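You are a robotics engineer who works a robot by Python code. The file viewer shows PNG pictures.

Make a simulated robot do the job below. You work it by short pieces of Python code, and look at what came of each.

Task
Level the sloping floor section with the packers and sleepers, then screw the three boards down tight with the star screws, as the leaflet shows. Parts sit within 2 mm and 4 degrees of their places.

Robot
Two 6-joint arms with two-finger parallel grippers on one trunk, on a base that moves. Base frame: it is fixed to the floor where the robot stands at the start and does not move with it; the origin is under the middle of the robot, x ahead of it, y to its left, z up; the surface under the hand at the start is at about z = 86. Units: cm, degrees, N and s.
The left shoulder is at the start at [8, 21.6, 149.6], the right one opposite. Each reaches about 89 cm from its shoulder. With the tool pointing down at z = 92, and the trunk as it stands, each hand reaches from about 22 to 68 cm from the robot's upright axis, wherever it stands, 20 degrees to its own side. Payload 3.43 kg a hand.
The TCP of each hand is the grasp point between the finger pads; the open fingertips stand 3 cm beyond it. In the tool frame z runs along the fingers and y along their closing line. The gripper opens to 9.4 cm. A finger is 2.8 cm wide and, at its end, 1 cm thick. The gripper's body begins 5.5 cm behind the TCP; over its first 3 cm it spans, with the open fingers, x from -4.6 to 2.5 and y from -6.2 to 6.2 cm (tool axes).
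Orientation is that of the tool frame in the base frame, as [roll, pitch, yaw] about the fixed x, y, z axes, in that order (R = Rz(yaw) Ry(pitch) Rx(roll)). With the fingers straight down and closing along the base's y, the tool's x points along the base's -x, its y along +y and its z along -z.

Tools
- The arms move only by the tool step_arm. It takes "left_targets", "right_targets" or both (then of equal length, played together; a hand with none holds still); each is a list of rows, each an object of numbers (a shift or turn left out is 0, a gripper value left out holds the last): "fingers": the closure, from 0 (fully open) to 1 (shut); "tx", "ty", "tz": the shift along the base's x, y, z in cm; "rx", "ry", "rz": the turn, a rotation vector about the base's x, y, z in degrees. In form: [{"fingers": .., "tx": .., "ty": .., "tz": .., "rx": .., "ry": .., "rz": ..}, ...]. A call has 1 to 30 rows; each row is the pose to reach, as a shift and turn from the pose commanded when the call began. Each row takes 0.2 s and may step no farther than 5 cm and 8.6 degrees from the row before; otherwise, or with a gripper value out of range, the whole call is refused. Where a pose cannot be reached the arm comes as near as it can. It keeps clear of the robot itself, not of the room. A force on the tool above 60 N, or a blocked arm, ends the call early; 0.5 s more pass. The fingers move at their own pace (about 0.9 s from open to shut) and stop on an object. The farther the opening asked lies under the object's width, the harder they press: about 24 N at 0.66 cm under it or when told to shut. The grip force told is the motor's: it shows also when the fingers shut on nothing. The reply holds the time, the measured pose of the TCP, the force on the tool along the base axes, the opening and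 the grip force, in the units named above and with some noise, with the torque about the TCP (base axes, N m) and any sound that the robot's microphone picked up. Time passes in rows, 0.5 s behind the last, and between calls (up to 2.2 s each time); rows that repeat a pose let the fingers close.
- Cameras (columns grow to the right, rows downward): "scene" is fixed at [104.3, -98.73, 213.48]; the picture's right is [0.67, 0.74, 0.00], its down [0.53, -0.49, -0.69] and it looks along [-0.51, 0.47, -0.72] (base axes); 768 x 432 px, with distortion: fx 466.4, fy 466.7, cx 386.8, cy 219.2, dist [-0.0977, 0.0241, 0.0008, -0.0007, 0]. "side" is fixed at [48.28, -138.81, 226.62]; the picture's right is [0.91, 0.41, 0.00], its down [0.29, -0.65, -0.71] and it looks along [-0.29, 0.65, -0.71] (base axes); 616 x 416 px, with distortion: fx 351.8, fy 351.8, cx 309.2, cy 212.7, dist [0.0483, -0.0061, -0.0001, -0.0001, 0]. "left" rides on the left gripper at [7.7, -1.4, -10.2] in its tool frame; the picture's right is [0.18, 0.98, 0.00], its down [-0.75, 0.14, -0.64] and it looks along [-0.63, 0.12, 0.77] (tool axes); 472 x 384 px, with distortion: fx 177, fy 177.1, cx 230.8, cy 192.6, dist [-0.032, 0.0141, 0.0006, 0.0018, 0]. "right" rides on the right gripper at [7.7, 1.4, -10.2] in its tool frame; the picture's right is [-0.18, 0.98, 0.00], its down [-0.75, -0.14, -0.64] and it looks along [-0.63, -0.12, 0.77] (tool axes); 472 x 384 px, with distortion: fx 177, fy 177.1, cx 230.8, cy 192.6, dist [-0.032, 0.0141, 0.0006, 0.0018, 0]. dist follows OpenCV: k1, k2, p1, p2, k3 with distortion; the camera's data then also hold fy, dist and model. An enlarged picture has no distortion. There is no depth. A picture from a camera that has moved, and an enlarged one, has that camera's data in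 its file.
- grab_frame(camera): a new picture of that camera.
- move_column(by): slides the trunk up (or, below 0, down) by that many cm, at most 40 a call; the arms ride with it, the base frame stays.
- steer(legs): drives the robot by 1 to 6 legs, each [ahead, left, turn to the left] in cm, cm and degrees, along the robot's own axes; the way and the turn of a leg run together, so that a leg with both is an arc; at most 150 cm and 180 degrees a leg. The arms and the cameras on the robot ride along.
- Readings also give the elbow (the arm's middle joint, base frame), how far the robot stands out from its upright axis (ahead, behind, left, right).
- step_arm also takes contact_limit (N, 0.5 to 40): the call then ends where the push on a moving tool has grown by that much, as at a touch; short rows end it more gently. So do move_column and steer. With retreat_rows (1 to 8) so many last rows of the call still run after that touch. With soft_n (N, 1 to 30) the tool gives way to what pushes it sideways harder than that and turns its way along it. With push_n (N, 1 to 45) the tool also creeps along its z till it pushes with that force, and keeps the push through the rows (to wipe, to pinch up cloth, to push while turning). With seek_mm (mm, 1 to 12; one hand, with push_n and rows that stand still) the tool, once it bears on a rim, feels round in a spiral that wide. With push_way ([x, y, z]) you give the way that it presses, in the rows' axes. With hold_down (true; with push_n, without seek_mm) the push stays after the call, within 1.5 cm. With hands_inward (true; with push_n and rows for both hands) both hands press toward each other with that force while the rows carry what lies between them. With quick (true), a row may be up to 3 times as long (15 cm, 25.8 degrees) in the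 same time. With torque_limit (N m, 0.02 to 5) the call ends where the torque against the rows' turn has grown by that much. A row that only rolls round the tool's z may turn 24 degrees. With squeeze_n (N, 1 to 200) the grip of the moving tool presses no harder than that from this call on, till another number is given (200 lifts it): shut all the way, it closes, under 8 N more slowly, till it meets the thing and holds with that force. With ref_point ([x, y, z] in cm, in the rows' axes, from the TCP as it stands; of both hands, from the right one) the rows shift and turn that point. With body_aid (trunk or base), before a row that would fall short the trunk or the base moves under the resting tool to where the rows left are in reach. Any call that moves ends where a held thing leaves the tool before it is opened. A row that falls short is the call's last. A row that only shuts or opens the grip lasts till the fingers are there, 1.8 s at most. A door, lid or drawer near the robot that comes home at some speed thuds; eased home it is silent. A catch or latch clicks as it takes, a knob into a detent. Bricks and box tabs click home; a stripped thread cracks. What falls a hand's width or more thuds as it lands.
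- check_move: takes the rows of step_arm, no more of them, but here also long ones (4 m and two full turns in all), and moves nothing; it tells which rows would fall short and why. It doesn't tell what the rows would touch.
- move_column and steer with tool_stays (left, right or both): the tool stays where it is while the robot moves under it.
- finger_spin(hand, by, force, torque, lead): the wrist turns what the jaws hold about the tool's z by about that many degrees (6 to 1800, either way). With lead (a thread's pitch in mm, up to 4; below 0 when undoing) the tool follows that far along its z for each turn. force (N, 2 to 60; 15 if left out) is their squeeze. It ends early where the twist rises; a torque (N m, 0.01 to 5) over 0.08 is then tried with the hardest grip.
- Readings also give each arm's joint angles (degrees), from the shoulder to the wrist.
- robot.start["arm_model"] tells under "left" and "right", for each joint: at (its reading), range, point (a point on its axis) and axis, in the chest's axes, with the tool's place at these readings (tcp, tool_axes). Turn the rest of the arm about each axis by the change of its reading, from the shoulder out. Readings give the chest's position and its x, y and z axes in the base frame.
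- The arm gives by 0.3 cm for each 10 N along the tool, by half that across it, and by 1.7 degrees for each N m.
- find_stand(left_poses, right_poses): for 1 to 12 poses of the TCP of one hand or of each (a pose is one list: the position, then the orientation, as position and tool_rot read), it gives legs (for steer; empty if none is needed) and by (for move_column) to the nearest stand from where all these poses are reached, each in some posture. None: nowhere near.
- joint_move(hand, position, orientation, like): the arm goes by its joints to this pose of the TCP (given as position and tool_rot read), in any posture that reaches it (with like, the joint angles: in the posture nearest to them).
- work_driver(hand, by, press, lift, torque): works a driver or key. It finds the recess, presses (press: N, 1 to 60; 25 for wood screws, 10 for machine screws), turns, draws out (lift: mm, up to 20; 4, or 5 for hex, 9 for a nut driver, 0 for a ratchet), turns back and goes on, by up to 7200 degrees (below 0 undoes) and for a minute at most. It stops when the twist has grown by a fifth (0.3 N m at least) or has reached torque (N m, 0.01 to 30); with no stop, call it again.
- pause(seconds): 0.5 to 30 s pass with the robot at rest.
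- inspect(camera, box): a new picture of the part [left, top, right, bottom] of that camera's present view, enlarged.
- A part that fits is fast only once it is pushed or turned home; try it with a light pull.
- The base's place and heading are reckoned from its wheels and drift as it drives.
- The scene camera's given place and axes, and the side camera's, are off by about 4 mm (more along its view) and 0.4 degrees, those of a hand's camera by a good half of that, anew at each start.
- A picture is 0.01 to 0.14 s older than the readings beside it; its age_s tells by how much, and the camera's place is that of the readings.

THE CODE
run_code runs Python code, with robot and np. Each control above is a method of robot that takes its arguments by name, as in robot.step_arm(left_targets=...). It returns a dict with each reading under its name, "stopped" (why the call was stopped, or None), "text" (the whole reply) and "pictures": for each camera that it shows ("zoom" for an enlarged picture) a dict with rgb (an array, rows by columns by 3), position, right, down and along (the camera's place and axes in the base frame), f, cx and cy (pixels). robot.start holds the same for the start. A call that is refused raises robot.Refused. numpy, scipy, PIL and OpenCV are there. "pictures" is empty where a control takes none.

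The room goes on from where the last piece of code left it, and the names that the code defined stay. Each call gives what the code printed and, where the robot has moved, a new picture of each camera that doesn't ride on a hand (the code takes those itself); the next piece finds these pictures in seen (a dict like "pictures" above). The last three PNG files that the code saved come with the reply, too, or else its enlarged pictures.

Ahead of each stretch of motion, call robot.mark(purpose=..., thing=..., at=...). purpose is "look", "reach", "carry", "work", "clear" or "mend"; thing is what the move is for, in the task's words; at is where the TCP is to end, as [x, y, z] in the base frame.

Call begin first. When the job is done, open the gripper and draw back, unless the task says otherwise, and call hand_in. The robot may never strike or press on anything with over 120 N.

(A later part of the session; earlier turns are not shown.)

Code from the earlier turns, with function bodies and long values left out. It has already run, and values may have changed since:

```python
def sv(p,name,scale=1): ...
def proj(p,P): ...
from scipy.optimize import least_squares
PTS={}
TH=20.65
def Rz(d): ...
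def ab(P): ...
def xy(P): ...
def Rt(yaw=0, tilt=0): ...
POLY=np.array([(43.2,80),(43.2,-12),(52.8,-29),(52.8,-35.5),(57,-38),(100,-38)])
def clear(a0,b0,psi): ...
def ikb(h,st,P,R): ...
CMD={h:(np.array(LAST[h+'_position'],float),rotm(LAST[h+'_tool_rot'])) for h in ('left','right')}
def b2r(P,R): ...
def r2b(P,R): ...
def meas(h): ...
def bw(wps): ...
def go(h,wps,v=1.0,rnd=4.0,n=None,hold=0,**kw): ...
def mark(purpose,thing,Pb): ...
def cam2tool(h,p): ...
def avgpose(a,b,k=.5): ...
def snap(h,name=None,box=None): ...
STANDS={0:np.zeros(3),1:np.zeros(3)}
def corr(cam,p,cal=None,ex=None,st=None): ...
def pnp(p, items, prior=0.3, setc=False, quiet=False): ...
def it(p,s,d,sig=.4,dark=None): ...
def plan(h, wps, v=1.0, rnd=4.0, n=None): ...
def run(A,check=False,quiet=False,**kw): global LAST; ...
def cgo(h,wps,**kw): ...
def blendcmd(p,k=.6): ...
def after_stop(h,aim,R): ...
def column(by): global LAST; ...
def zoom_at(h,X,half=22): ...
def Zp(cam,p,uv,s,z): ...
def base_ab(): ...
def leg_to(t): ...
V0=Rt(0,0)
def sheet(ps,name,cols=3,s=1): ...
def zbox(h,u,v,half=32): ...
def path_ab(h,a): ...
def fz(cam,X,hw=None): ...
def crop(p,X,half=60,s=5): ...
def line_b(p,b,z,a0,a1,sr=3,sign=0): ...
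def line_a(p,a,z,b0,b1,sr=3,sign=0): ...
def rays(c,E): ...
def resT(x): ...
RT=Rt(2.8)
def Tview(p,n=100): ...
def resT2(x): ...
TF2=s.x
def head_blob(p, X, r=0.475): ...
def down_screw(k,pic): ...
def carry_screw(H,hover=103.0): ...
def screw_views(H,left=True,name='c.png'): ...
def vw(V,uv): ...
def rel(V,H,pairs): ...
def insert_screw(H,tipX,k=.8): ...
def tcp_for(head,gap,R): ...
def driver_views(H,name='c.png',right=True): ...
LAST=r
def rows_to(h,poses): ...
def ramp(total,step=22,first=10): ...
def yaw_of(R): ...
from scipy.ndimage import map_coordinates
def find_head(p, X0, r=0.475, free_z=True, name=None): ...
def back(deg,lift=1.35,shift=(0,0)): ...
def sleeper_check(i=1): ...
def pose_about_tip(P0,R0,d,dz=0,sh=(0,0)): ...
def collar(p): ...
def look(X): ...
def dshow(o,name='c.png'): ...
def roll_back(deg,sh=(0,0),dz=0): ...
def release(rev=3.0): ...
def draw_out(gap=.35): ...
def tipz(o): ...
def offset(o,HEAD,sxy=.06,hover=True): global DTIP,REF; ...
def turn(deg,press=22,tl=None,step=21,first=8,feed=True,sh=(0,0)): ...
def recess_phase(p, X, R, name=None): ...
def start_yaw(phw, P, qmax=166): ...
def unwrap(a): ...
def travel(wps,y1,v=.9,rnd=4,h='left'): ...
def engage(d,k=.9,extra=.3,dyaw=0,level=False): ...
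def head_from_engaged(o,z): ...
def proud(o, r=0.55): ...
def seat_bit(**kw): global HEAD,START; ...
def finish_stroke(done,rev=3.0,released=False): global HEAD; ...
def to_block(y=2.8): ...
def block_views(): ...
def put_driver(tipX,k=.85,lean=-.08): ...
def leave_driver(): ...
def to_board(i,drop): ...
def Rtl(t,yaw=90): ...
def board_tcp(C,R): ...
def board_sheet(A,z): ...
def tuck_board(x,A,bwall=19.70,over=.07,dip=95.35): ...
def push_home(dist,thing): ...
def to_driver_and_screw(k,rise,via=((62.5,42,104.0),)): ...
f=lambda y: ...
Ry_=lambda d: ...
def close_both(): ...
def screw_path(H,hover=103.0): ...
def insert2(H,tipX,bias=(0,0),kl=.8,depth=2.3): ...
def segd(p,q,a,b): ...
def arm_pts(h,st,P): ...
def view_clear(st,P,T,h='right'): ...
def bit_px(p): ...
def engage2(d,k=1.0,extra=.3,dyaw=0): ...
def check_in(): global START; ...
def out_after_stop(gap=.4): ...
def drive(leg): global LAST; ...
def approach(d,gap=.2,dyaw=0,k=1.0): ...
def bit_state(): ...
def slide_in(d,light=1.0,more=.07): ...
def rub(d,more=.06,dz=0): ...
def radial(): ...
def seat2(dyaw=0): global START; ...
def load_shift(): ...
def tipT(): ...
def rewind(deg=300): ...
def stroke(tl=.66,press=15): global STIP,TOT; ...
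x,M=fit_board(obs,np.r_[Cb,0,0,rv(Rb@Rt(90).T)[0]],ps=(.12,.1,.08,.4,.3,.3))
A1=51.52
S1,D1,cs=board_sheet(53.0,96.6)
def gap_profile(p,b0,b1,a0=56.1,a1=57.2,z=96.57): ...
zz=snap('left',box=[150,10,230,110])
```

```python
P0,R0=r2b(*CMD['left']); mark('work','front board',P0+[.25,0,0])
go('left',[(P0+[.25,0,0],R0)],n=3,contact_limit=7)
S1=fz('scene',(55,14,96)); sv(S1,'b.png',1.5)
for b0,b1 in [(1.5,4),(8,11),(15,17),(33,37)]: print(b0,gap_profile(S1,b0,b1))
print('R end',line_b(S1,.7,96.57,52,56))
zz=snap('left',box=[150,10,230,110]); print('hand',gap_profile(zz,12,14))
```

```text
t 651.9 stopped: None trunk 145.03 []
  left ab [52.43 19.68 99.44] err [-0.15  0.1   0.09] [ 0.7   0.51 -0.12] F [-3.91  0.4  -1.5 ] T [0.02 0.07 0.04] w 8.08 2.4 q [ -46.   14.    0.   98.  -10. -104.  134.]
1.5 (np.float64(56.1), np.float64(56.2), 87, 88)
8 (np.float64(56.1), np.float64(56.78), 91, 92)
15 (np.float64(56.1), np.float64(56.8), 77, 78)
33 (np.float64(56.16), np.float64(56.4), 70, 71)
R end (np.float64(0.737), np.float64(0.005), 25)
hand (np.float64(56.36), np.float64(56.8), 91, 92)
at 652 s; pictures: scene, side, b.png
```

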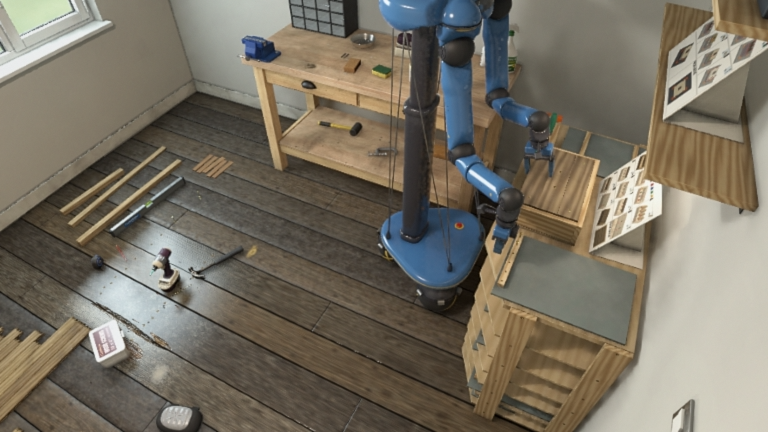

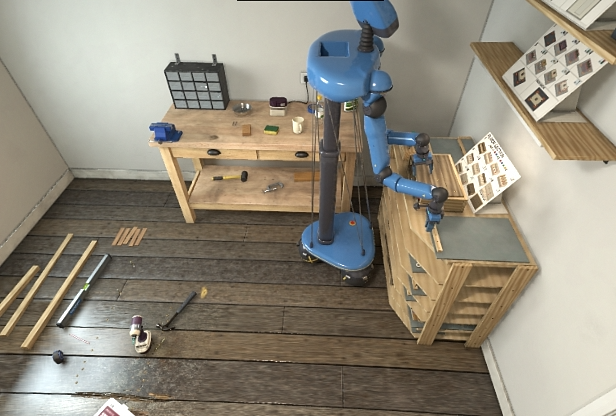

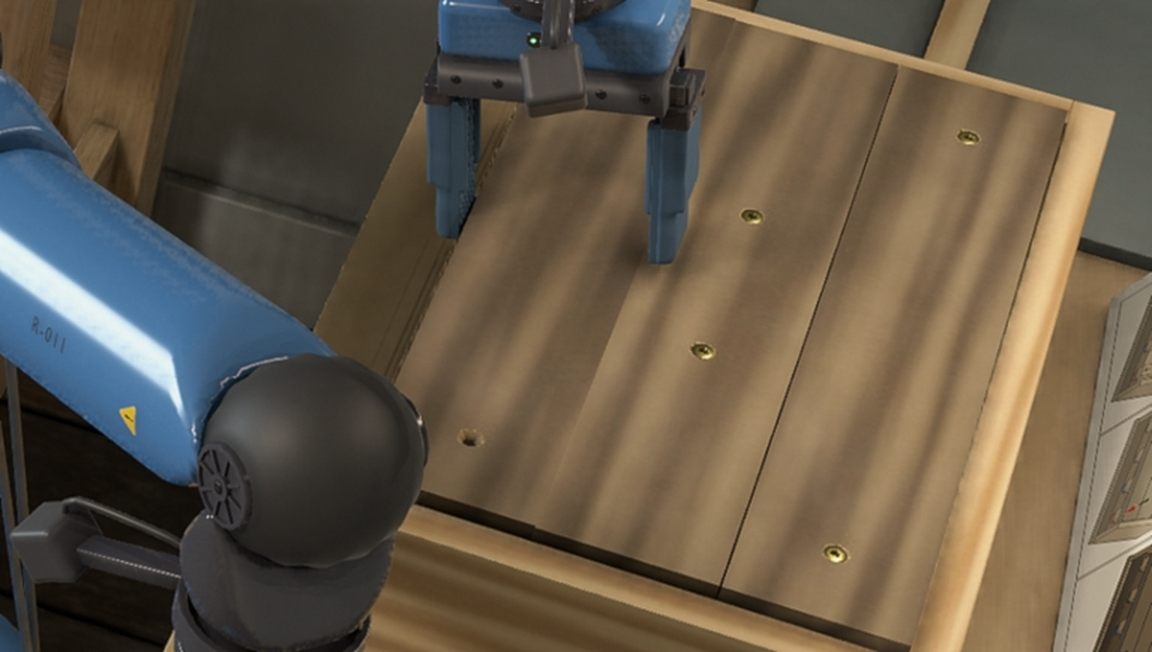

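```python
FR=Zp('scene',S1,(470,438.5),1.5,96.58); FL=FR+[-.1,30,0]; print(FR,FL,base_ab())
for st in [(-3,22,0),(-3.5,21,0),(-2.5,24,0),(-4,23,0),(-4,19,0)]:
    s4=(*st,.87); f=lambda h,P:ikb(h,s4,P,V0)
    print(st,round(clear(*st),1),'FL q6',round(f('left',(53,34.6,108.6))['q'][5],1),'FR d',round(f('left',(53,4.6,104.6))['d'],1),'block d',round(f('left',(50.1,58.9,96))['d'],1),
      'R: FL d',round(f('right',(53,34.6,100))['d'],1),'s2 d',round(f('right',(54.83,-12.6,92.5))['d'],1),'FR q6',round(f('right',(53,4.6,104.4))['q'][5],1))
s4=(-3,22,0,.87)
for P in [(40,-25,101),(35,-25,101),(30,-22,101),(45,-30,101),(40,-35,101),(35,-15,101)]:
    print(P,round(ikb('right',s4,P,V0)['q'][5]),[[float(v) for v in view_clear(s4,P,T)] for T in [(53,4.6,99),(53,34.6,99)]])
print(POLY)
```

```text
[53.06  4.71 96.58] [52.96 34.71 96.58] [10.1  29.26 -0.38]
(-3, 22, 0) 20.2 FL q6 -114.9 FR d 66.8 block d 58.5 R: FL d 66.1 s2 d 63.7 FR q6 -108.7
(-3.5, 21, 0) 20.7 FL q6 -114.6 FR d 66.6 block d 59.2 R: FL d 67.0 s2 d 63.9 FR q6 -108.2
(-2.5, 24, 0) 19.7 FL q6 -115.0 FR d 67.7 block d 57.7 R: FL d 64.7 s2 d 63.8 FR q6 -109.2
(-4, 23, 0) 21.2 FL q6 -113.8 FR d 68.2 block d 59.1 R: FL d 66.3 s2 d 64.7 FR q6 -107.9
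(-4, 19, 0) 21.2 FL q6 -114.4 FR d 65.9 block d 60.2 R: FL d 68.4 s2 d 64.0 FR q6 -107.5
(40, -25, 101) -107 [[15.2, 2.9], [22.4, 15.0]]
(35, -25, 101) -108 [[20.1, 7.3], [26.2, 16.0]]
(30, -22, 101) -110 [[24.9, 12.5], [29.4, 16.1]]
(45, -30, 101) -101 [[11.6, 3.6], [21.7, 15.3]]
(40, -35, 101) -102 [[17.7, 7.6], [27.0, 18.3]]
(35, -15, 101) -110 [[19.4, 10.0], [22.9, 10.9]]
[[ 43.2  80. ]
 [ 43.2 -12. ]
 [ 52.8 -29. ]
 [ 52.8 -35.5]
 [ 57.  -38. ]
 [100.  -38. ]]
at 652 s; pictures: none, as the robot has not moved
```

```python
sc=seen['scene']
for nm,uv in [('bench leg',(466,208)),('bench leg2',(277,168)),('hammer',(240,250)),('drill',(168,288))]: print(nm,Zp('scene',sc,uv,1,0)[:2])
P0,R0=r2b(*CMD['left']); mark('clear','front board',P0+[-1.0,0,8])
cgo('left',[(P0+[-.8,0,.1],R0),(P0+[-1.0,0,1.6],Ry_(4)@R0)],rnd=.4)
column(5.5)
S1=fz('scene',(55,14,96)); print(gap_profile(S1,8,11),line_b(S1,.7,96.57,52,56)); sv(S1,'b.png',1.5)
```

```text
bench leg [10.72 86.06]
bench leg2 [-124.16   63.82]
hammer [-98.41  -9.06]
drill [-117.53  -50.52]
t 652.7 stopped: None trunk 144.95 []
  left ab [ 51.79  19.49 101.01] err [ 0.21 -0.08  0.06] [ 0.39 -0.19 -0.12] F [-0.82  0.09  0.  ] T [-0.   -0.01  0.01] w 8.0 0.1 q [ -46.   16.    0.  100.   -7. -109.  134.]
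t 654.0 stopped: None trunk 150.47 []
  left ab [ 51.82  19.43 106.33] err [ 0.24 -0.14 -0.14] [ 0.39 -0.19 -0.12] F [ 0.05  0.41 -0.3 ] T [-0.04  0.   -0.02] w 8.0 0.1 q [ -46.   15.    0.  100.   -7. -109.  134.]
  right ab [ 50.09 -20.93 100.76] err [-0.25 -0.16  0.31] [-0.1   0.1  -0.52] F [-0.12  0.26 -0.9 ] T [-0.04 -0.02 -0.01] w 2.0 0.1 q [  42.   12.    0.   94.   -0. -106.  -42.]
[-83.7, 0.3]
(np.float64(56.12), np.float64(56.78), 79, 80) (np.float64(0.734), np.float64(0.005), 25)
at 654 s; pictures: scene, side, b.png
```

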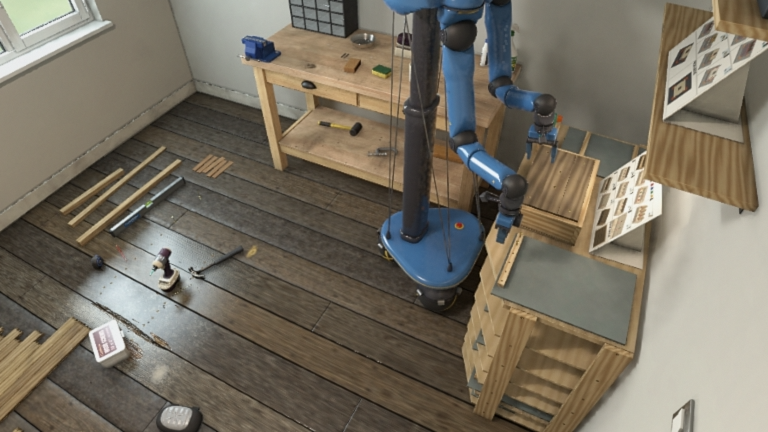

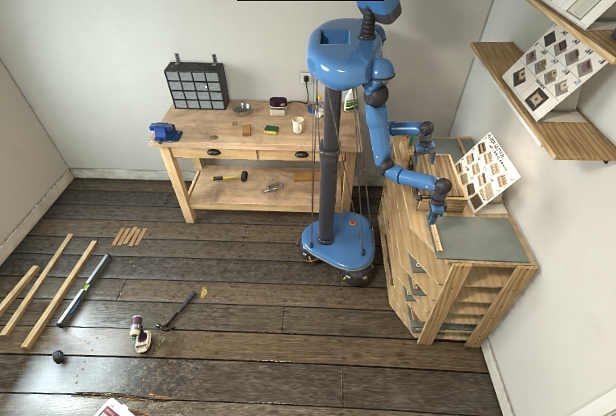

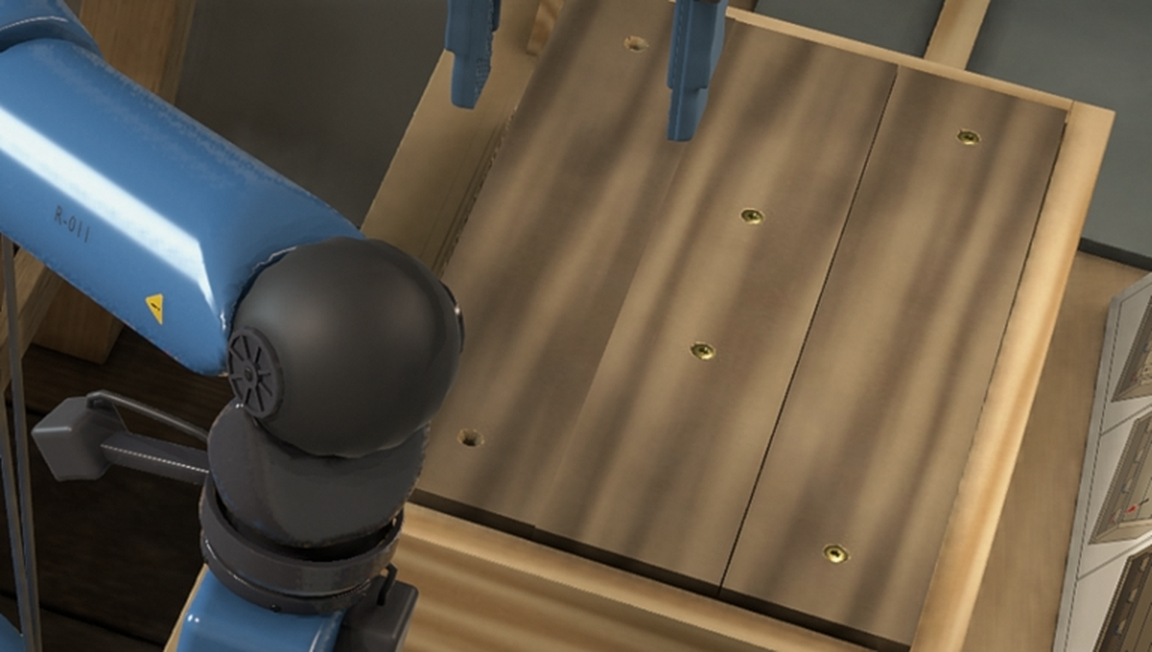

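```python
FL=Zp('scene',S1,(635.5,44),1.5,96.58); print(FL,FR)
leg=leg_to((-3.5,22,0)); print(leg)
robot.mark(purpose='reach',thing='star driver and star screw',at=[round(float(v),1) for v in b2r((50.1,58.9,96.5),np.eye(3))[0]])
drive(leg); print(base_ab())
SID=3; STANDS[3]=STANDS[2].copy(); STAND=STANDS[3]
for h in ('left','right'): CMD[h]=avgpose(CMD[h],meas(h),.6)
S=ab(PTS['s2']); P0,_=r2b(*CMD['left'])
aL=plan('left',bw([((41,32,104.2),Rt(52),5.0),((42.5,58.9,103.2),Rt(4)),((50.15,58.9,102.6),RT)]),1.0,5)
aR=plan('right',bw([((S[0]-2,S[1]-1.5,99),V0),((S[0],S[1],95.0),V0)]),1.0,2,n=len(aL)//2)
print(len(aL),min(np.hypot(P[0]-50.63,P[1]-49.9) for P,R in path_ab('left',aL)),[np.round(P,1).tolist() for P,R in path_ab('left',aL)])
print(run({'left':aL,'right':aR},check=True))
```

```text
[52.96 34.68 96.58] [53.06  4.71 96.58]
from [10.24 29.29 -0.38] clearance [np.float64(7.0), np.float64(8.7), np.float64(10.4), np.float64(12.1), np.float64(13.8), np.float64(15.6), np.float64(17.3), np.float64(19.0), np.float64(20.7)]
[-13.718577426651093, -7.333541347719994, 0.37715404079526493]
[-1.12 30.84 20.7 ] [-11.12  19.04  20.6 ]
t 656.1 stopped: None trunk 150.51 []
  left ab [ 38.2   12.35 106.46] err [ 0.2   0.28 -0.01] [ 0.49 -0.09  0.08] F [-0.13 -0.06  0.2 ] T [ 0.03 -0.01  0.05] w 8.0 0.0 q [ -46.   15.    0.  100.   -7. -109.  134.]
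  right ab [ 36.48 -28.25 100.74] err [-0.21  0.02  0.29] [-0.1  -0.1  -0.32] F [ 0.55 -0.53  0.2 ] T [0.   0.   0.02] w 2.0 0.1 q [  42.   12.    0.   94.   -0. -106.  -42.]
[-3.56 21.92 -0.2 ]
15 8.621892262506933 [[38.3, 13.7, 106.3], [38.7, 16.5, 106.0], [39.3, 20.5, 105.5], [39.9, 24.5, 105.1], [40.5, 28.4, 104.6], [41.0, 32.6, 104.2], [41.3, 36.9, 104.0], [41.5, 41.3, 103.9], [41.8, 45.7, 103.7], [42.0, 50.1, 103.5], [42.3, 54.5, 103.4], [44.3, 58.4, 103.1], [47.6, 58.9, 102.8], [49.6, 58.9, 102.6], [50.2, 58.9, 102.6]]
True
at 656 s; pictures: scene, side
```

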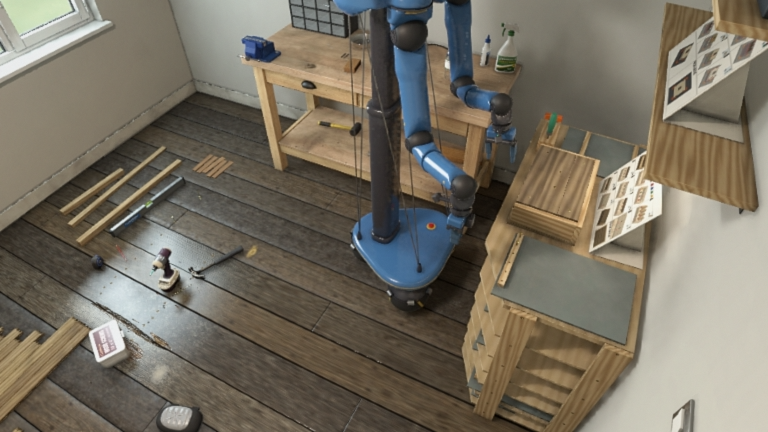

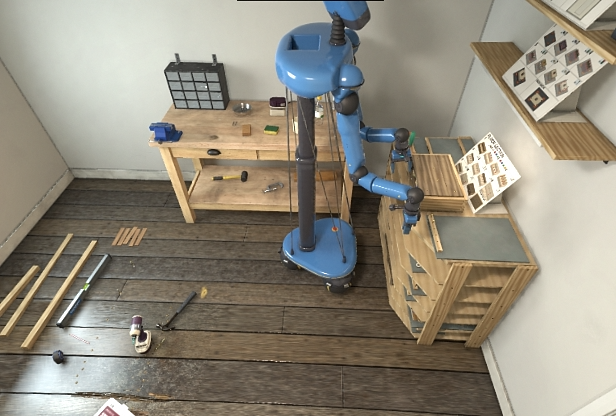

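```python
run({'left':aL,'right':aR})
TZ=snap('left',box=[175,100,295,198]); sv(TZ,'a.png',1.5)
ZL=[zoom_at('left',PTS[k],32) for k in ('tbFR',)]; ZR=[zoom_at('right',PTS[k],20) for k in ('s2','s1')]
sheet(ZL+ZR,'b.png',3); sv(snap('right'),'c.png',2)
```

```text
t 659.6 stopped: None trunk 150.36 []
  left ab [ 50.42  58.93 102.44] err [ 0.27  0.03 -0.16] [-0.19 -0.21  0.18] F [-0.88 -0.63  0.4 ] T [ 0.02 -0.02  0.01] w 4.99 0.1 q [  19.   21.    0.   84.    0. -105.  -16.]
  right ab [ 54.76 -12.27  95.27] err [-0.07  0.33  0.27] [-0.1   0.   -0.22] F [-0.34 -0.62 -0.7 ] T [-0.03  0.01  0.02] w 2.0 0.1 q [ 14.  28.   0.  61.  -0. -89. -14.]
cell 500 400
at 660 s; pictures: scene, side, a.png, b.png, c.png
```

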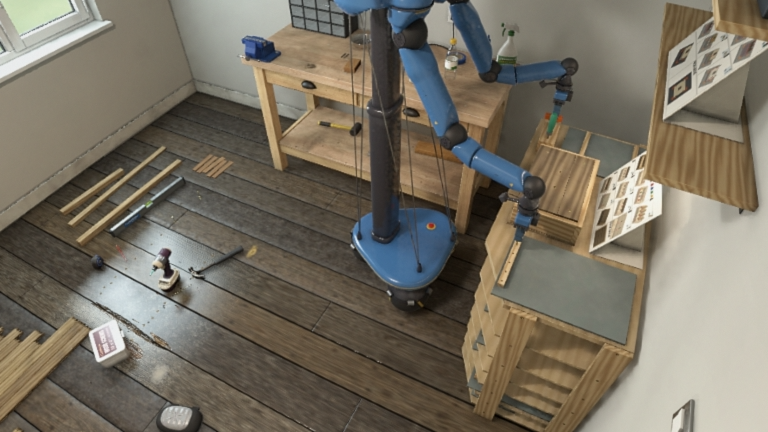

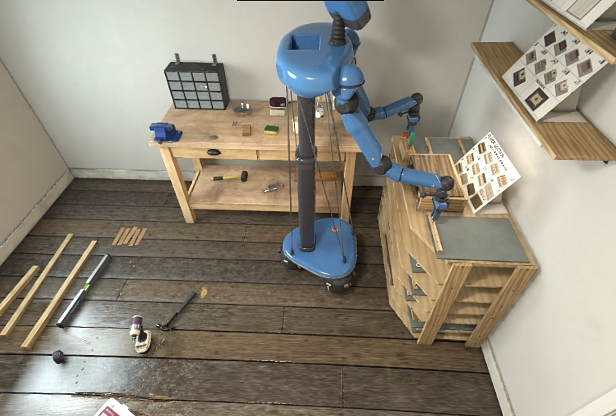

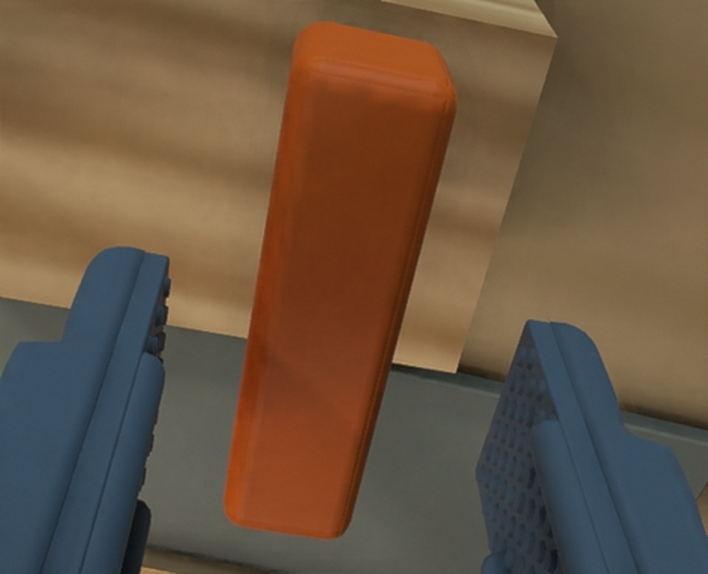

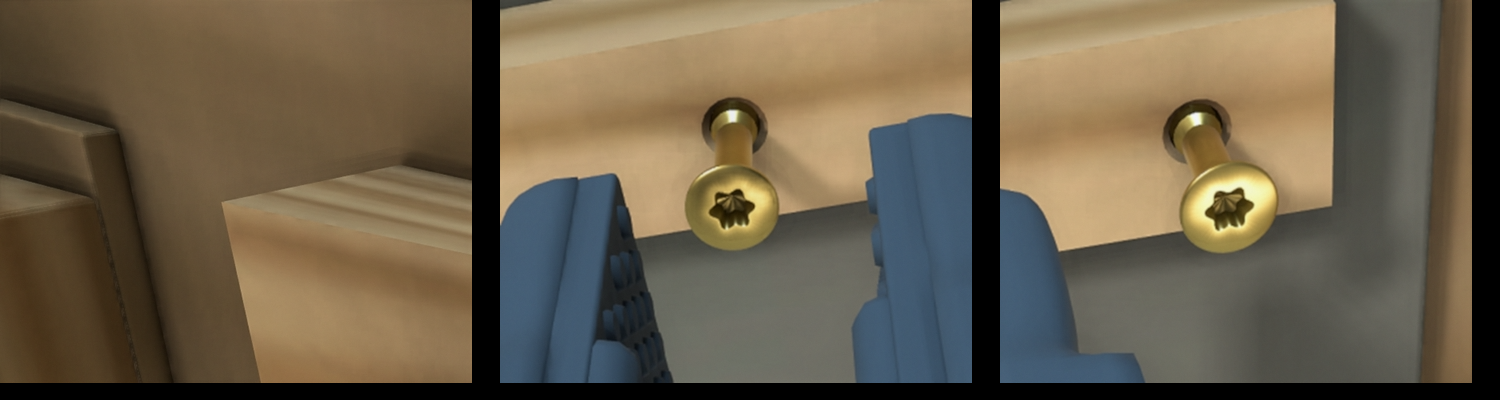

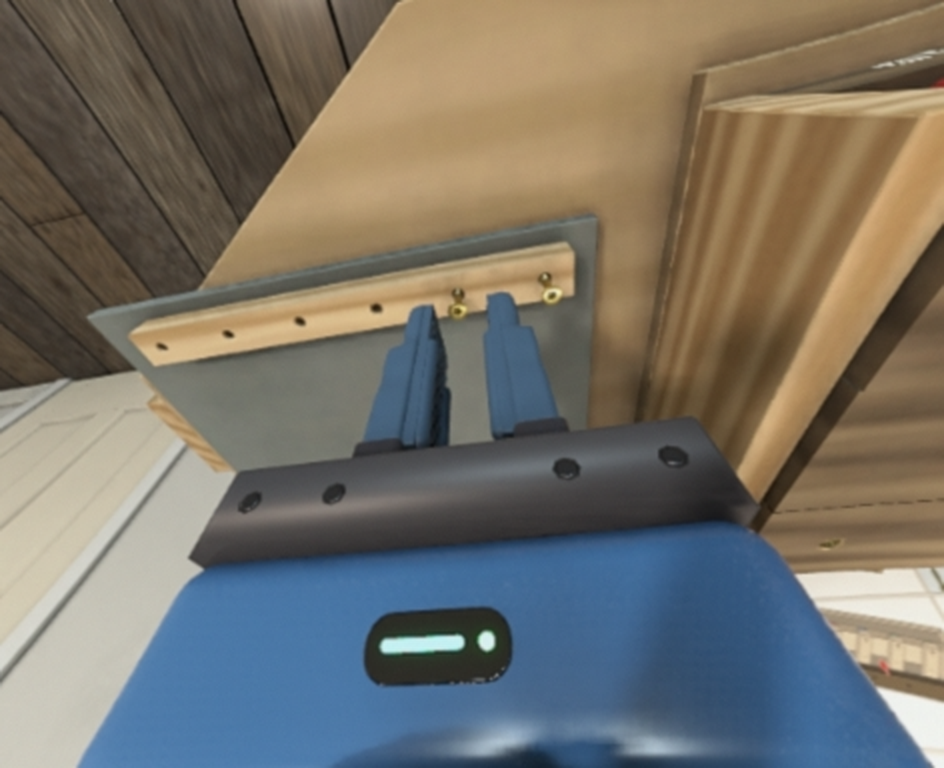

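```python
def both_pnp():
    iL=it(TZ,1.5,{'tbFL':(556.5,37)},1.0)+it(ZL[0],1,{'tbFR':(222.5,202)},1.0); iR=it(ZR[0],1,{'s2':(231.5,207.5)},1.0)+it(ZR[1],1,{'s1':(228.5,207.5)},1.0)
    return pnp(TZ,iL,prior=.2),pnp(ZR[0],iR,prior=.2)
print(TZ['sid'],ZR[0]['sid'])
(PL,RL),(PR,RR)=both_pnp()
rawL=r2b(*cam2tool('left',TZ))[0]; rawR=r2b(*cam2tool('right',ZR[0]))[0]; print(PL-rawL,PR-rawR)
cT=corr('left',TZ); RV3=[(*rays(cT,Tview(TZ)),.02)]
f=lambda y:np.r_[resT2(np.r_[y,TF2[6:]]),(y[2]-98.29)/.02]
s1=least_squares(f,TF2[:6].copy(),loss='soft_l1'); print(s1.x,np.abs(s1.fun).mean())
```

```text
3 3
pnp ex [-0.22  0.09 -0.07  0.04  0.04 -0.09] sd [0.04 0.04 0.05 0.19 0.2  0.1 ] n 2 maxres 0.1 tool ab [ 50.26  59.03 102.41]
pnp ex [-0.13  0.03 -0.08  0.    0.01 -0.  ] sd [0.03 0.02 0.05 0.19 0.2  0.15] n 2 maxres 0.0 tool ab [ 54.71 -12.2   95.23]
[-0.18  0.16 -0.07] [-0.11  0.07 -0.08]
[49.85 58.78 98.28  2.65 -0.36  0.57] 0.1979483900459883
at 660 s; pictures: none, as the robot has not moved
```

```python
STANDS[3][:2]+=(Rz(TH)@[-.15,.11,0])[:2]; STAND=STANDS[3]
(PL,RL),(PR,RR)=both_pnp()
Dz=fz('side',(50.1,58.9,98.3)); dc=crop(Dz,(50.1,58.9,98.3),60); sv(dc,'b.png',5)
cT=corr('left',TZ); E=Tview(dc,200); E=E[(E[:,0]<50)&(E[:,1]<74)]
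RV3=[(*rays(cT,Tview(TZ)),.02),(*rays(corr('side',dc),E),.06)]
s=least_squares(f,TF2[:6].copy(),loss='soft_l1'); print(s.x,np.abs(s.fun).mean(),len(E))
```

```text
pnp ex [-0.05  0.04 -0.06  0.03  0.02 -0.09] sd [0.04 0.04 0.05 0.19 0.2  0.1 ] n 2 maxres 0.2 tool ab [ 50.26  59.03 102.41]
pnp ex [ 0.04 -0.02 -0.07 -0.   -0.   -0.01] sd [0.03 0.02 0.05 0.19 0.2  0.15] n 2 maxres 0.1 tool ab [ 54.7  -12.2   95.23]
[49.87 58.78 98.27  2.68  0.07  0.45] 0.7528461971529514 95
at 660 s; pictures: b.png
```

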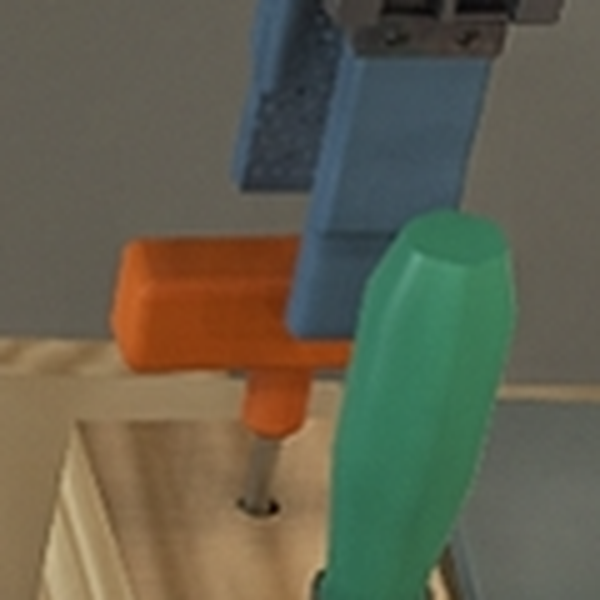

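```python
blendcmd(TZ,.8); blendcmd(ZR[0],.8)
RG=Ry_(-.5)@Rt(2.7); S=ab(PTS['s2'])
aL=plan('left',bw([((49.84,58.79,100.2),RG),((49.87,58.79,96.38),RG)]),1.0,.5)
aR=plan('right',bw([((S[0],S[1],93.9),V0),((S[0],S[1],92.5),V0)]),1.0,.4,n=len(aL))
assert run({'left':aL,'right':aR},check=True)
run({'left':aL,'right':aR},contact_limit=6)
TZ2=snap('left',box=[60,20,400,300]); ZS=zbox('right',232,168)
sheet([dict(rgb=TZ2['rgb']),dict(rgb=ZS['rgb'])],'a.png',2,1.3)
```

```text
seen-cmd [ 0.26  0.03 -0.19] [-0.03 -0.25  0.1 ]
seen-cmd [0.03 0.3  0.23] [-0.1  -0.06 -0.13]
t 662.5 stopped: None trunk 150.48 []
  left ab [49.93 58.96 96.45] err [0.06 0.17 0.07] [-0.19  0.29  0.28] F [-0.27  0.42 -0.6 ] T [0.03 0.02 0.01] w 4.99 0.0 q [ 19.  20.   0.  76.   0. -95. -16.]
  right ab [ 54.86 -12.67  92.67] err [ 0.04 -0.06  0.17] [-0.1   0.   -0.22] F [-0.07 -0.19  0.  ] T [ 0.05 -0.01  0.01] w 2.0 0.1 q [ 14.  29.   0.  54.  -0. -83. -15.]
cell 700 500
at 663 s; pictures: scene, side, a.png
```

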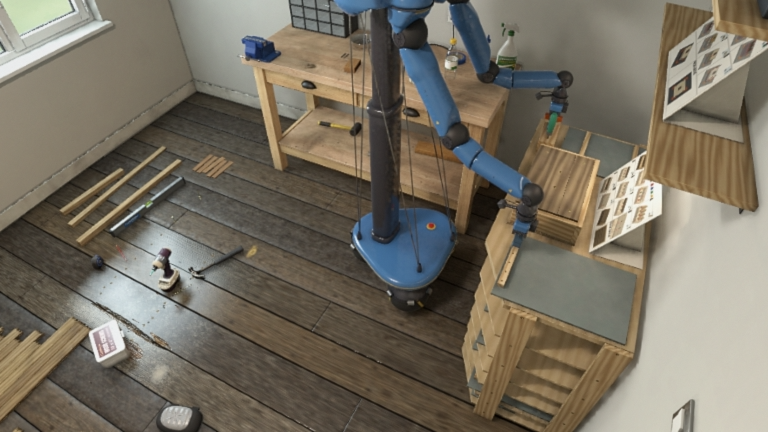

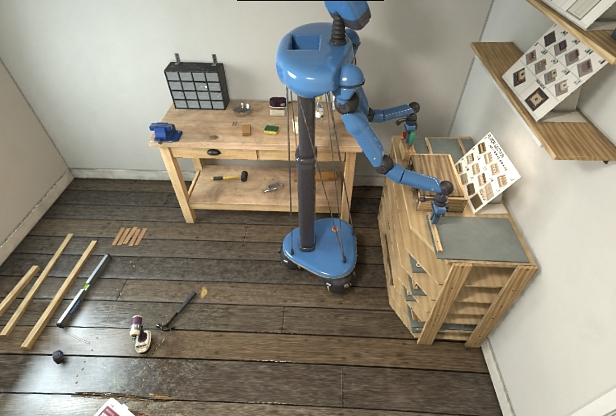

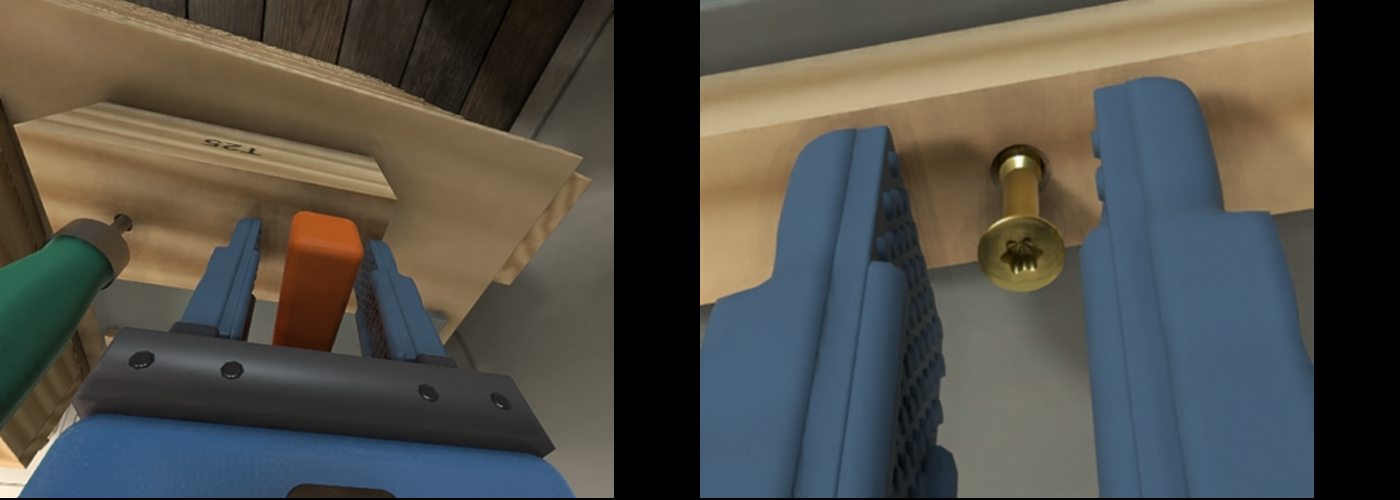

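```python
close_both()
assert 2.4<LAST['left_grip_width']<2.8 and .7<LAST['right_grip_width']<.95
P,R=r2b(*CMD['left'])
aL=plan('left',bw([(P+[.0,0,3.6],R),(P+[.05,0,7.6],RT)]),.7,1)
aR=screw_path(FL)
mark('carry','star screw',(FL[0],FL[1],100.1))
assert run({'left':aL,'right':aR},check=True); run({'left':aL,'right':aR})
V=screw_views(FL)
```

```text
t 663.9 stopped: None trunk 150.48 []
  left ab [49.95 58.94 96.5 ] err [0.08 0.15 0.12] [ 0.03 -0.2  -0.12] F [-0.04 -0.19 -0.11] T [0.03 0.02 0.01] w 2.57 23.8 q [ 19.  19.   0.  76.   0. -95. -16.]
  right ab [ 54.91 -12.68  92.62] err [ 0.09 -0.07  0.12] [-0.1   0.   -0.22] F [0.04 0.16 0.3 ] T [0.   0.01 0.02] w 0.82 16.4 q [ 14.  29.   0.  54.  -0. -83. -15.]
16 lowest tip over the frame 97.3
t 667.4 stopped: None trunk 150.48 []
  left ab [ 49.77  59.05 104.34] err [-0.15  0.26  0.36] [ 0.2   0.01 -0.22] F [-0.26 -0.12 -0.4 ] T [-0.04 -0.02  0.05] w 2.57 23.9 q [  19.   21.    0.   88.   -0. -109.  -16.]
  right ab [ 52.85  34.82 102.86] err [-0.1   0.15 -0.14] [-0.2   0.   -0.22] F [ 0.36 -0.46  0.  ] T [ 0.01 -0.03 -0.01] w 0.82 16.0 q [-36.  43.   0.  48.  -0. -91.  36.]
cell 600 600
at 667 s; pictures: scene, side, c.png
```

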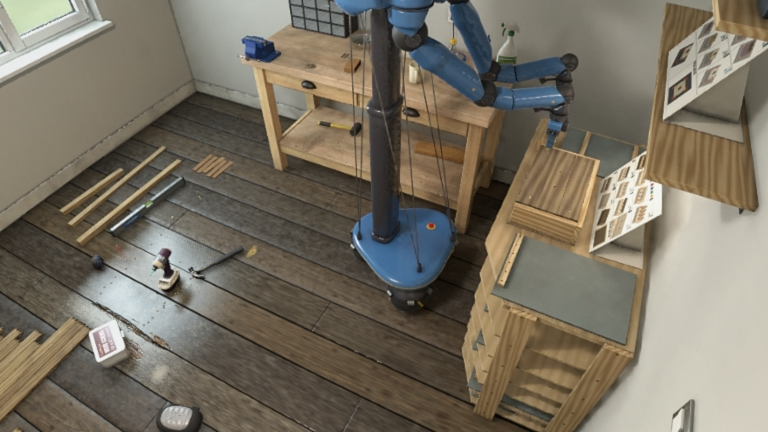

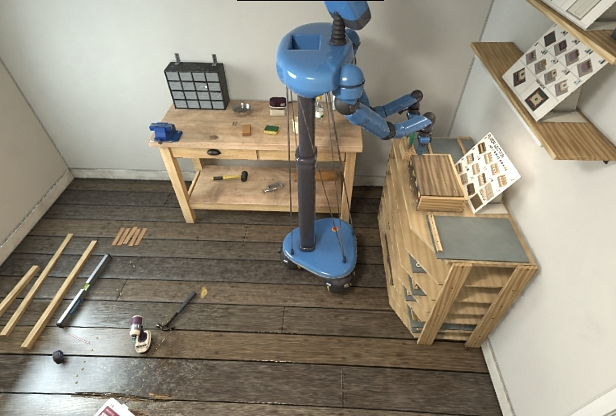

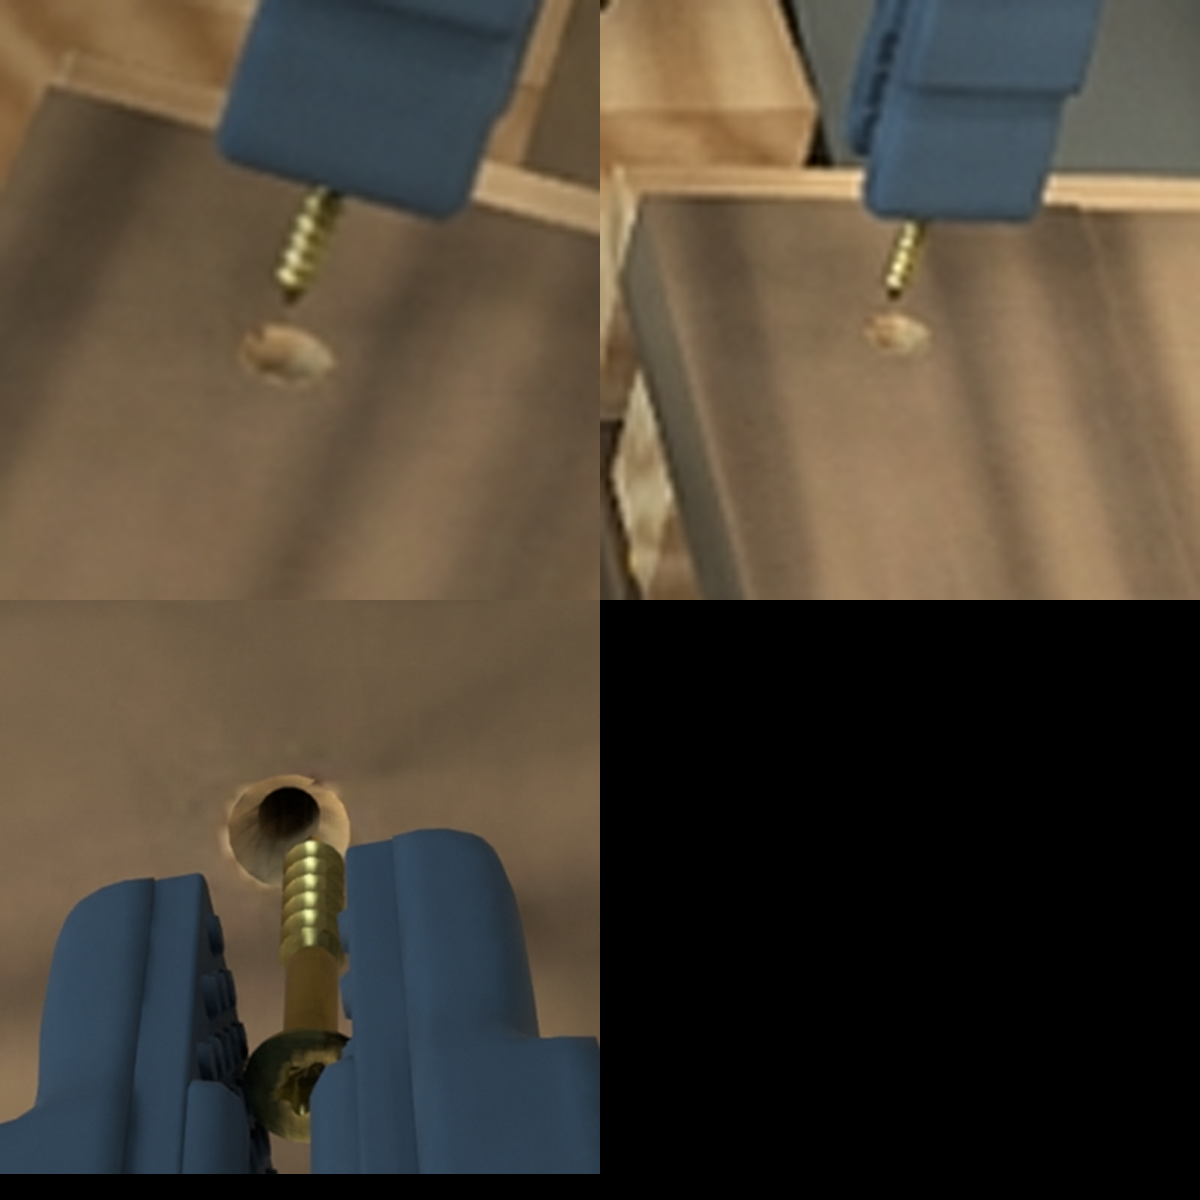

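```python
tipX=rel(V,FL,[((288,355),(289,305)),((896,334),(893,299)),((289,830),(314,839))])
assert np.abs(tipX-FL)[:2].max()<.4
z=insert2(FL,tipX,bias=(-.02,-.08),kl=.4); sv(z,'a.png',1.3)
```

```text
scene hole seen at [52.98 34.74]; side hole seen at [52.99 34.8 ]; right hole seen at [52.85 34.71]; 
tip-hole [-0.14  0.24  0.54] res [ 0.5 -0.2 -0.2  0.1 -0.  -0.1]
aim [ 53.04  34.42 102.86] cmd [ 52.96  34.68 103.  ]
t 668.9 stopped: stopped in row 5 (right hand): the force on the tool changed by as much as was asked; the commanded pose now lies on the row's line, as far along as the tool got trunk 150.48 ["stopped in row 5 (right hand): the force on the tool changed by as much as was asked; the commanded pose now lies on the row's line, as far along as the tool got"]
  right ab [ 53.14  34.39 102.02] err [0. 0. 0.] [0. 0. 0.] F [0.46 1.22 0.6 ] T [ 0.05 -0.08 -0.01] w 0.82 15.8 q [-35.  43.   0.  46.  -0. -90.  35.]
tip under the board top 0.3
at 669 s; pictures: scene, side, a.png
```

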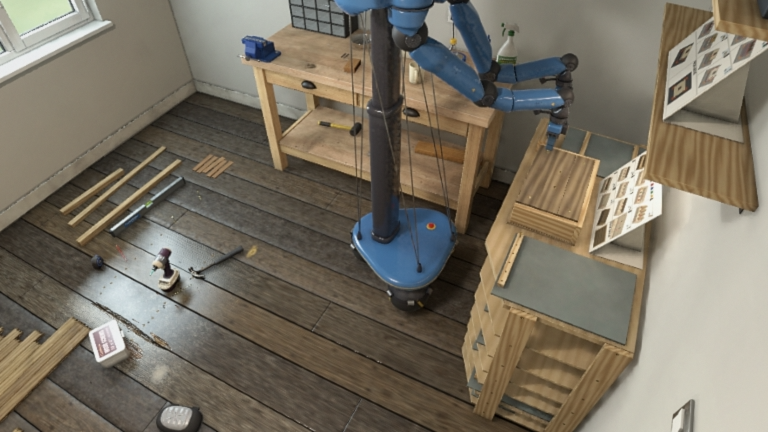

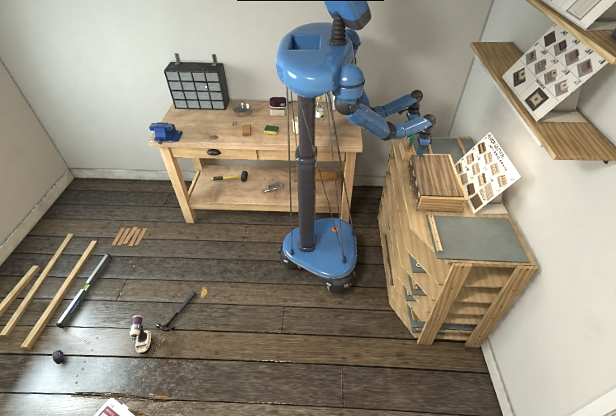

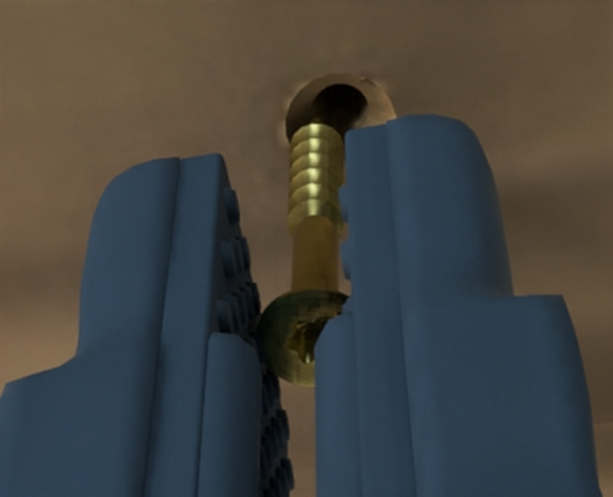

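```python
V=screw_views(FL,left=False)
```

```text
cell 600 600
at 669 s; pictures: c.png
```

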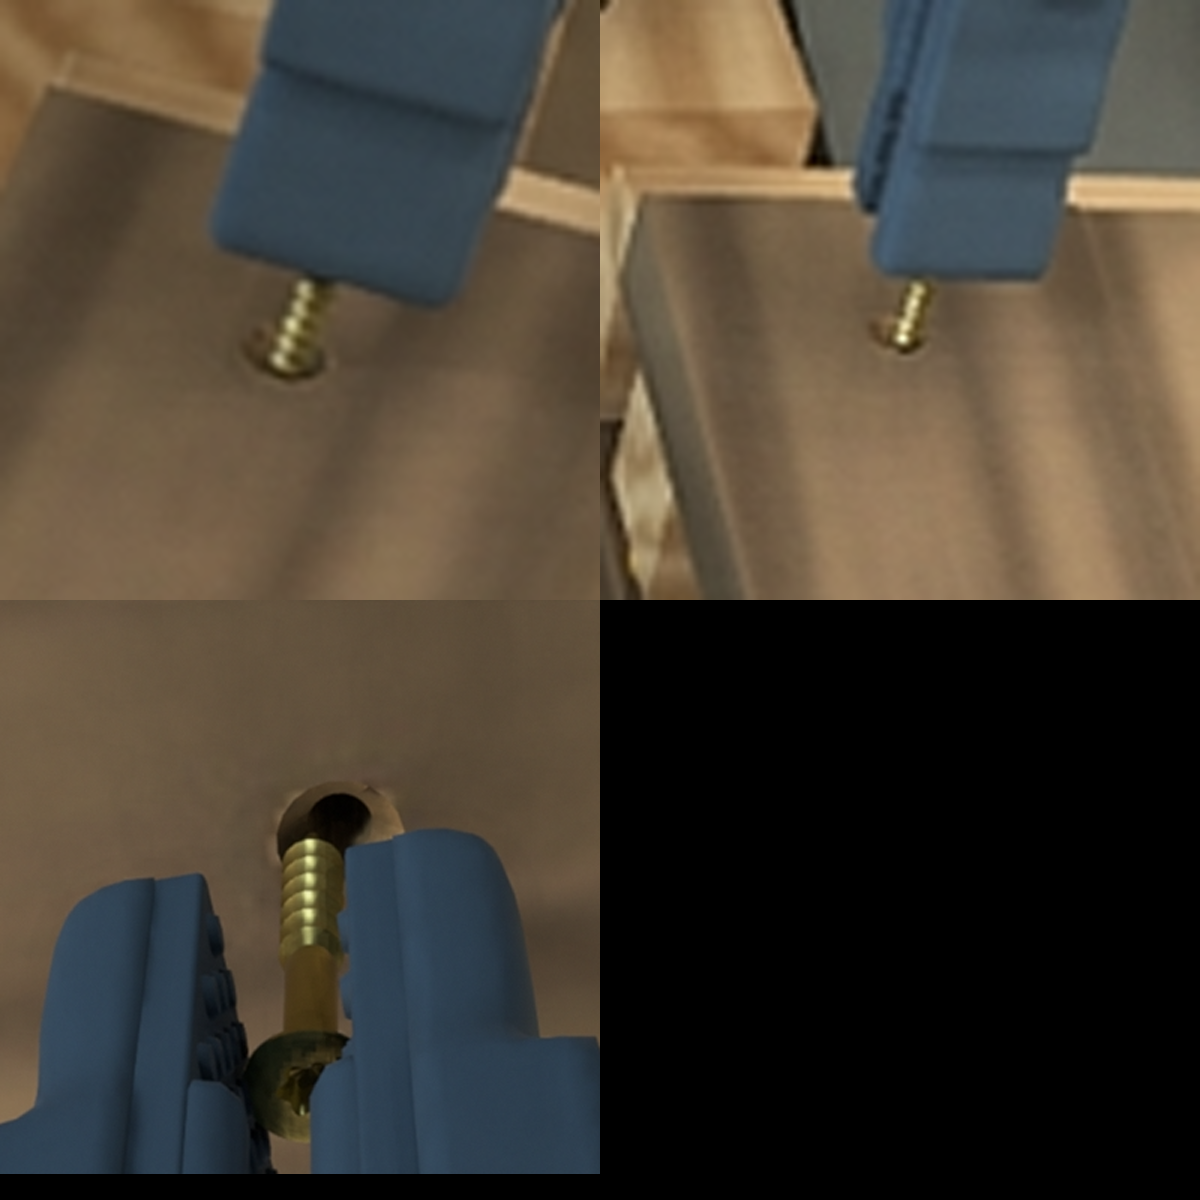

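```python
tipX=rel(V,FL,[((288,355),(283,392)),((896,334),(898,358)),((340,838),(312,839))])
d=FL-tipX; P,_=r2b(*meas('right')); CMD['right']=b2r(P,V0); aim=P+np.r_[.85*d[:2]+[0,-.03],0]; dz=2.3-(FL[2]-tipX[2]); print(aim-P,dz)
go('right',[(aim+[0,0,.03],V0),(aim+[0,0,-dz],V0)],rnd=.1,n=8,contact_limit=4)
if LAST['stopped']: after_stop('right',aim,V0)
z=zbox('right',232,160,24); sv(z,'a.png',1.3); print('went down',P[2]-r2b(*meas('right'))[0][2])
```

```text
scene hole seen at [52.98 34.74]; side hole seen at [52.99 34.8 ]; right hole seen at [52.9  34.67]; 
tip-hole [ 0.12 -0.25 -0.32] res [ 0.5 -0.2  0.5 -0.  -0.1 -0.2]
[-0.1   0.18  0.  ] 1.9843041511651789
t 670.2 stopped: stopped in row 4 (right hand): the force on the tool changed by as much as was asked; the commanded pose now lies on the row's line, as far along as the tool got trunk 150.48 ["stopped in row 4 (right hand): the force on the tool changed by as much as was asked; the commanded pose now lies on the row's line, as far along as the tool got"]
  right ab [ 53.16  34.54 102.03] err [0. 0. 0.] [0. 0. 0.] F [-0.5   0.08  1.  ] T [0.04 0.02 0.05] w 0.82 16.0 q [-35.  43.   0.  46.  -0. -89.  35.]
went down -0.010000000000005116
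at 670 s; pictures: scene, side, a.png
```

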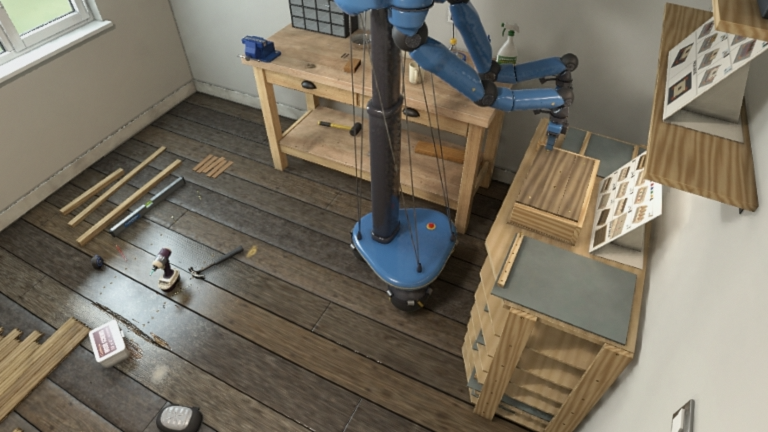

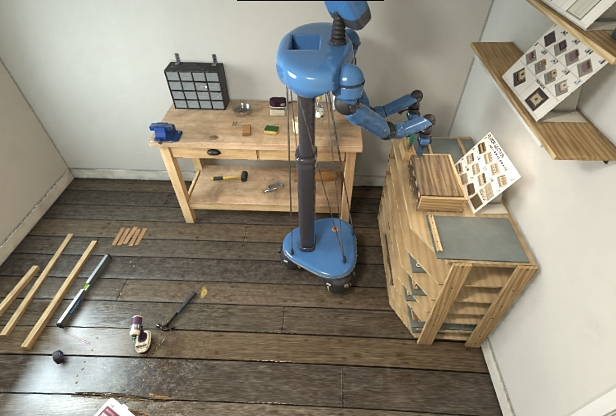

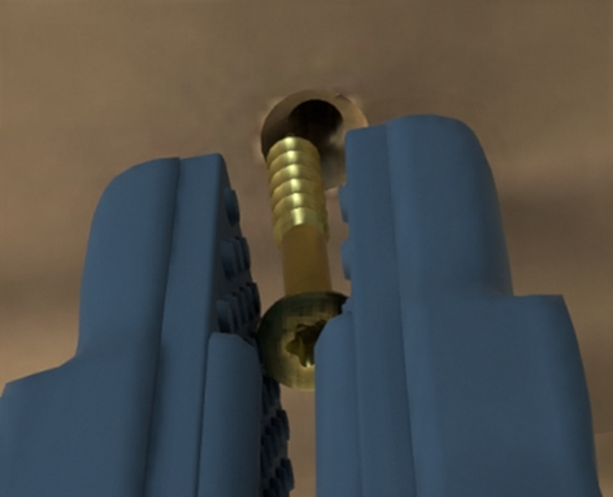

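```python
mark('mend','star screw',(FL[0],FL[1],102.5))
P,_=r2b(*meas('right')); CMD['right']=b2r(P,V0)
run({'right':rows_to('right',[(P+[0,.02,.4],V0),(P+[-.10,.20,.5],V0)])})
V=screw_views(FL,left=False)
```

```text
t 670.9 stopped: None trunk 150.48 []
  right ab [ 52.92  34.78 102.4 ] err [-0.14  0.03 -0.13] [-0.2   0.   -0.22] F [1.16 0.52 0.8 ] T [ 0.02 -0.01 -0.02] w 0.82 15.9 q [-36.  43.   0.  47.  -0. -90.  35.]
cell 600 600
at 671 s; pictures: scene, side, c.png
```

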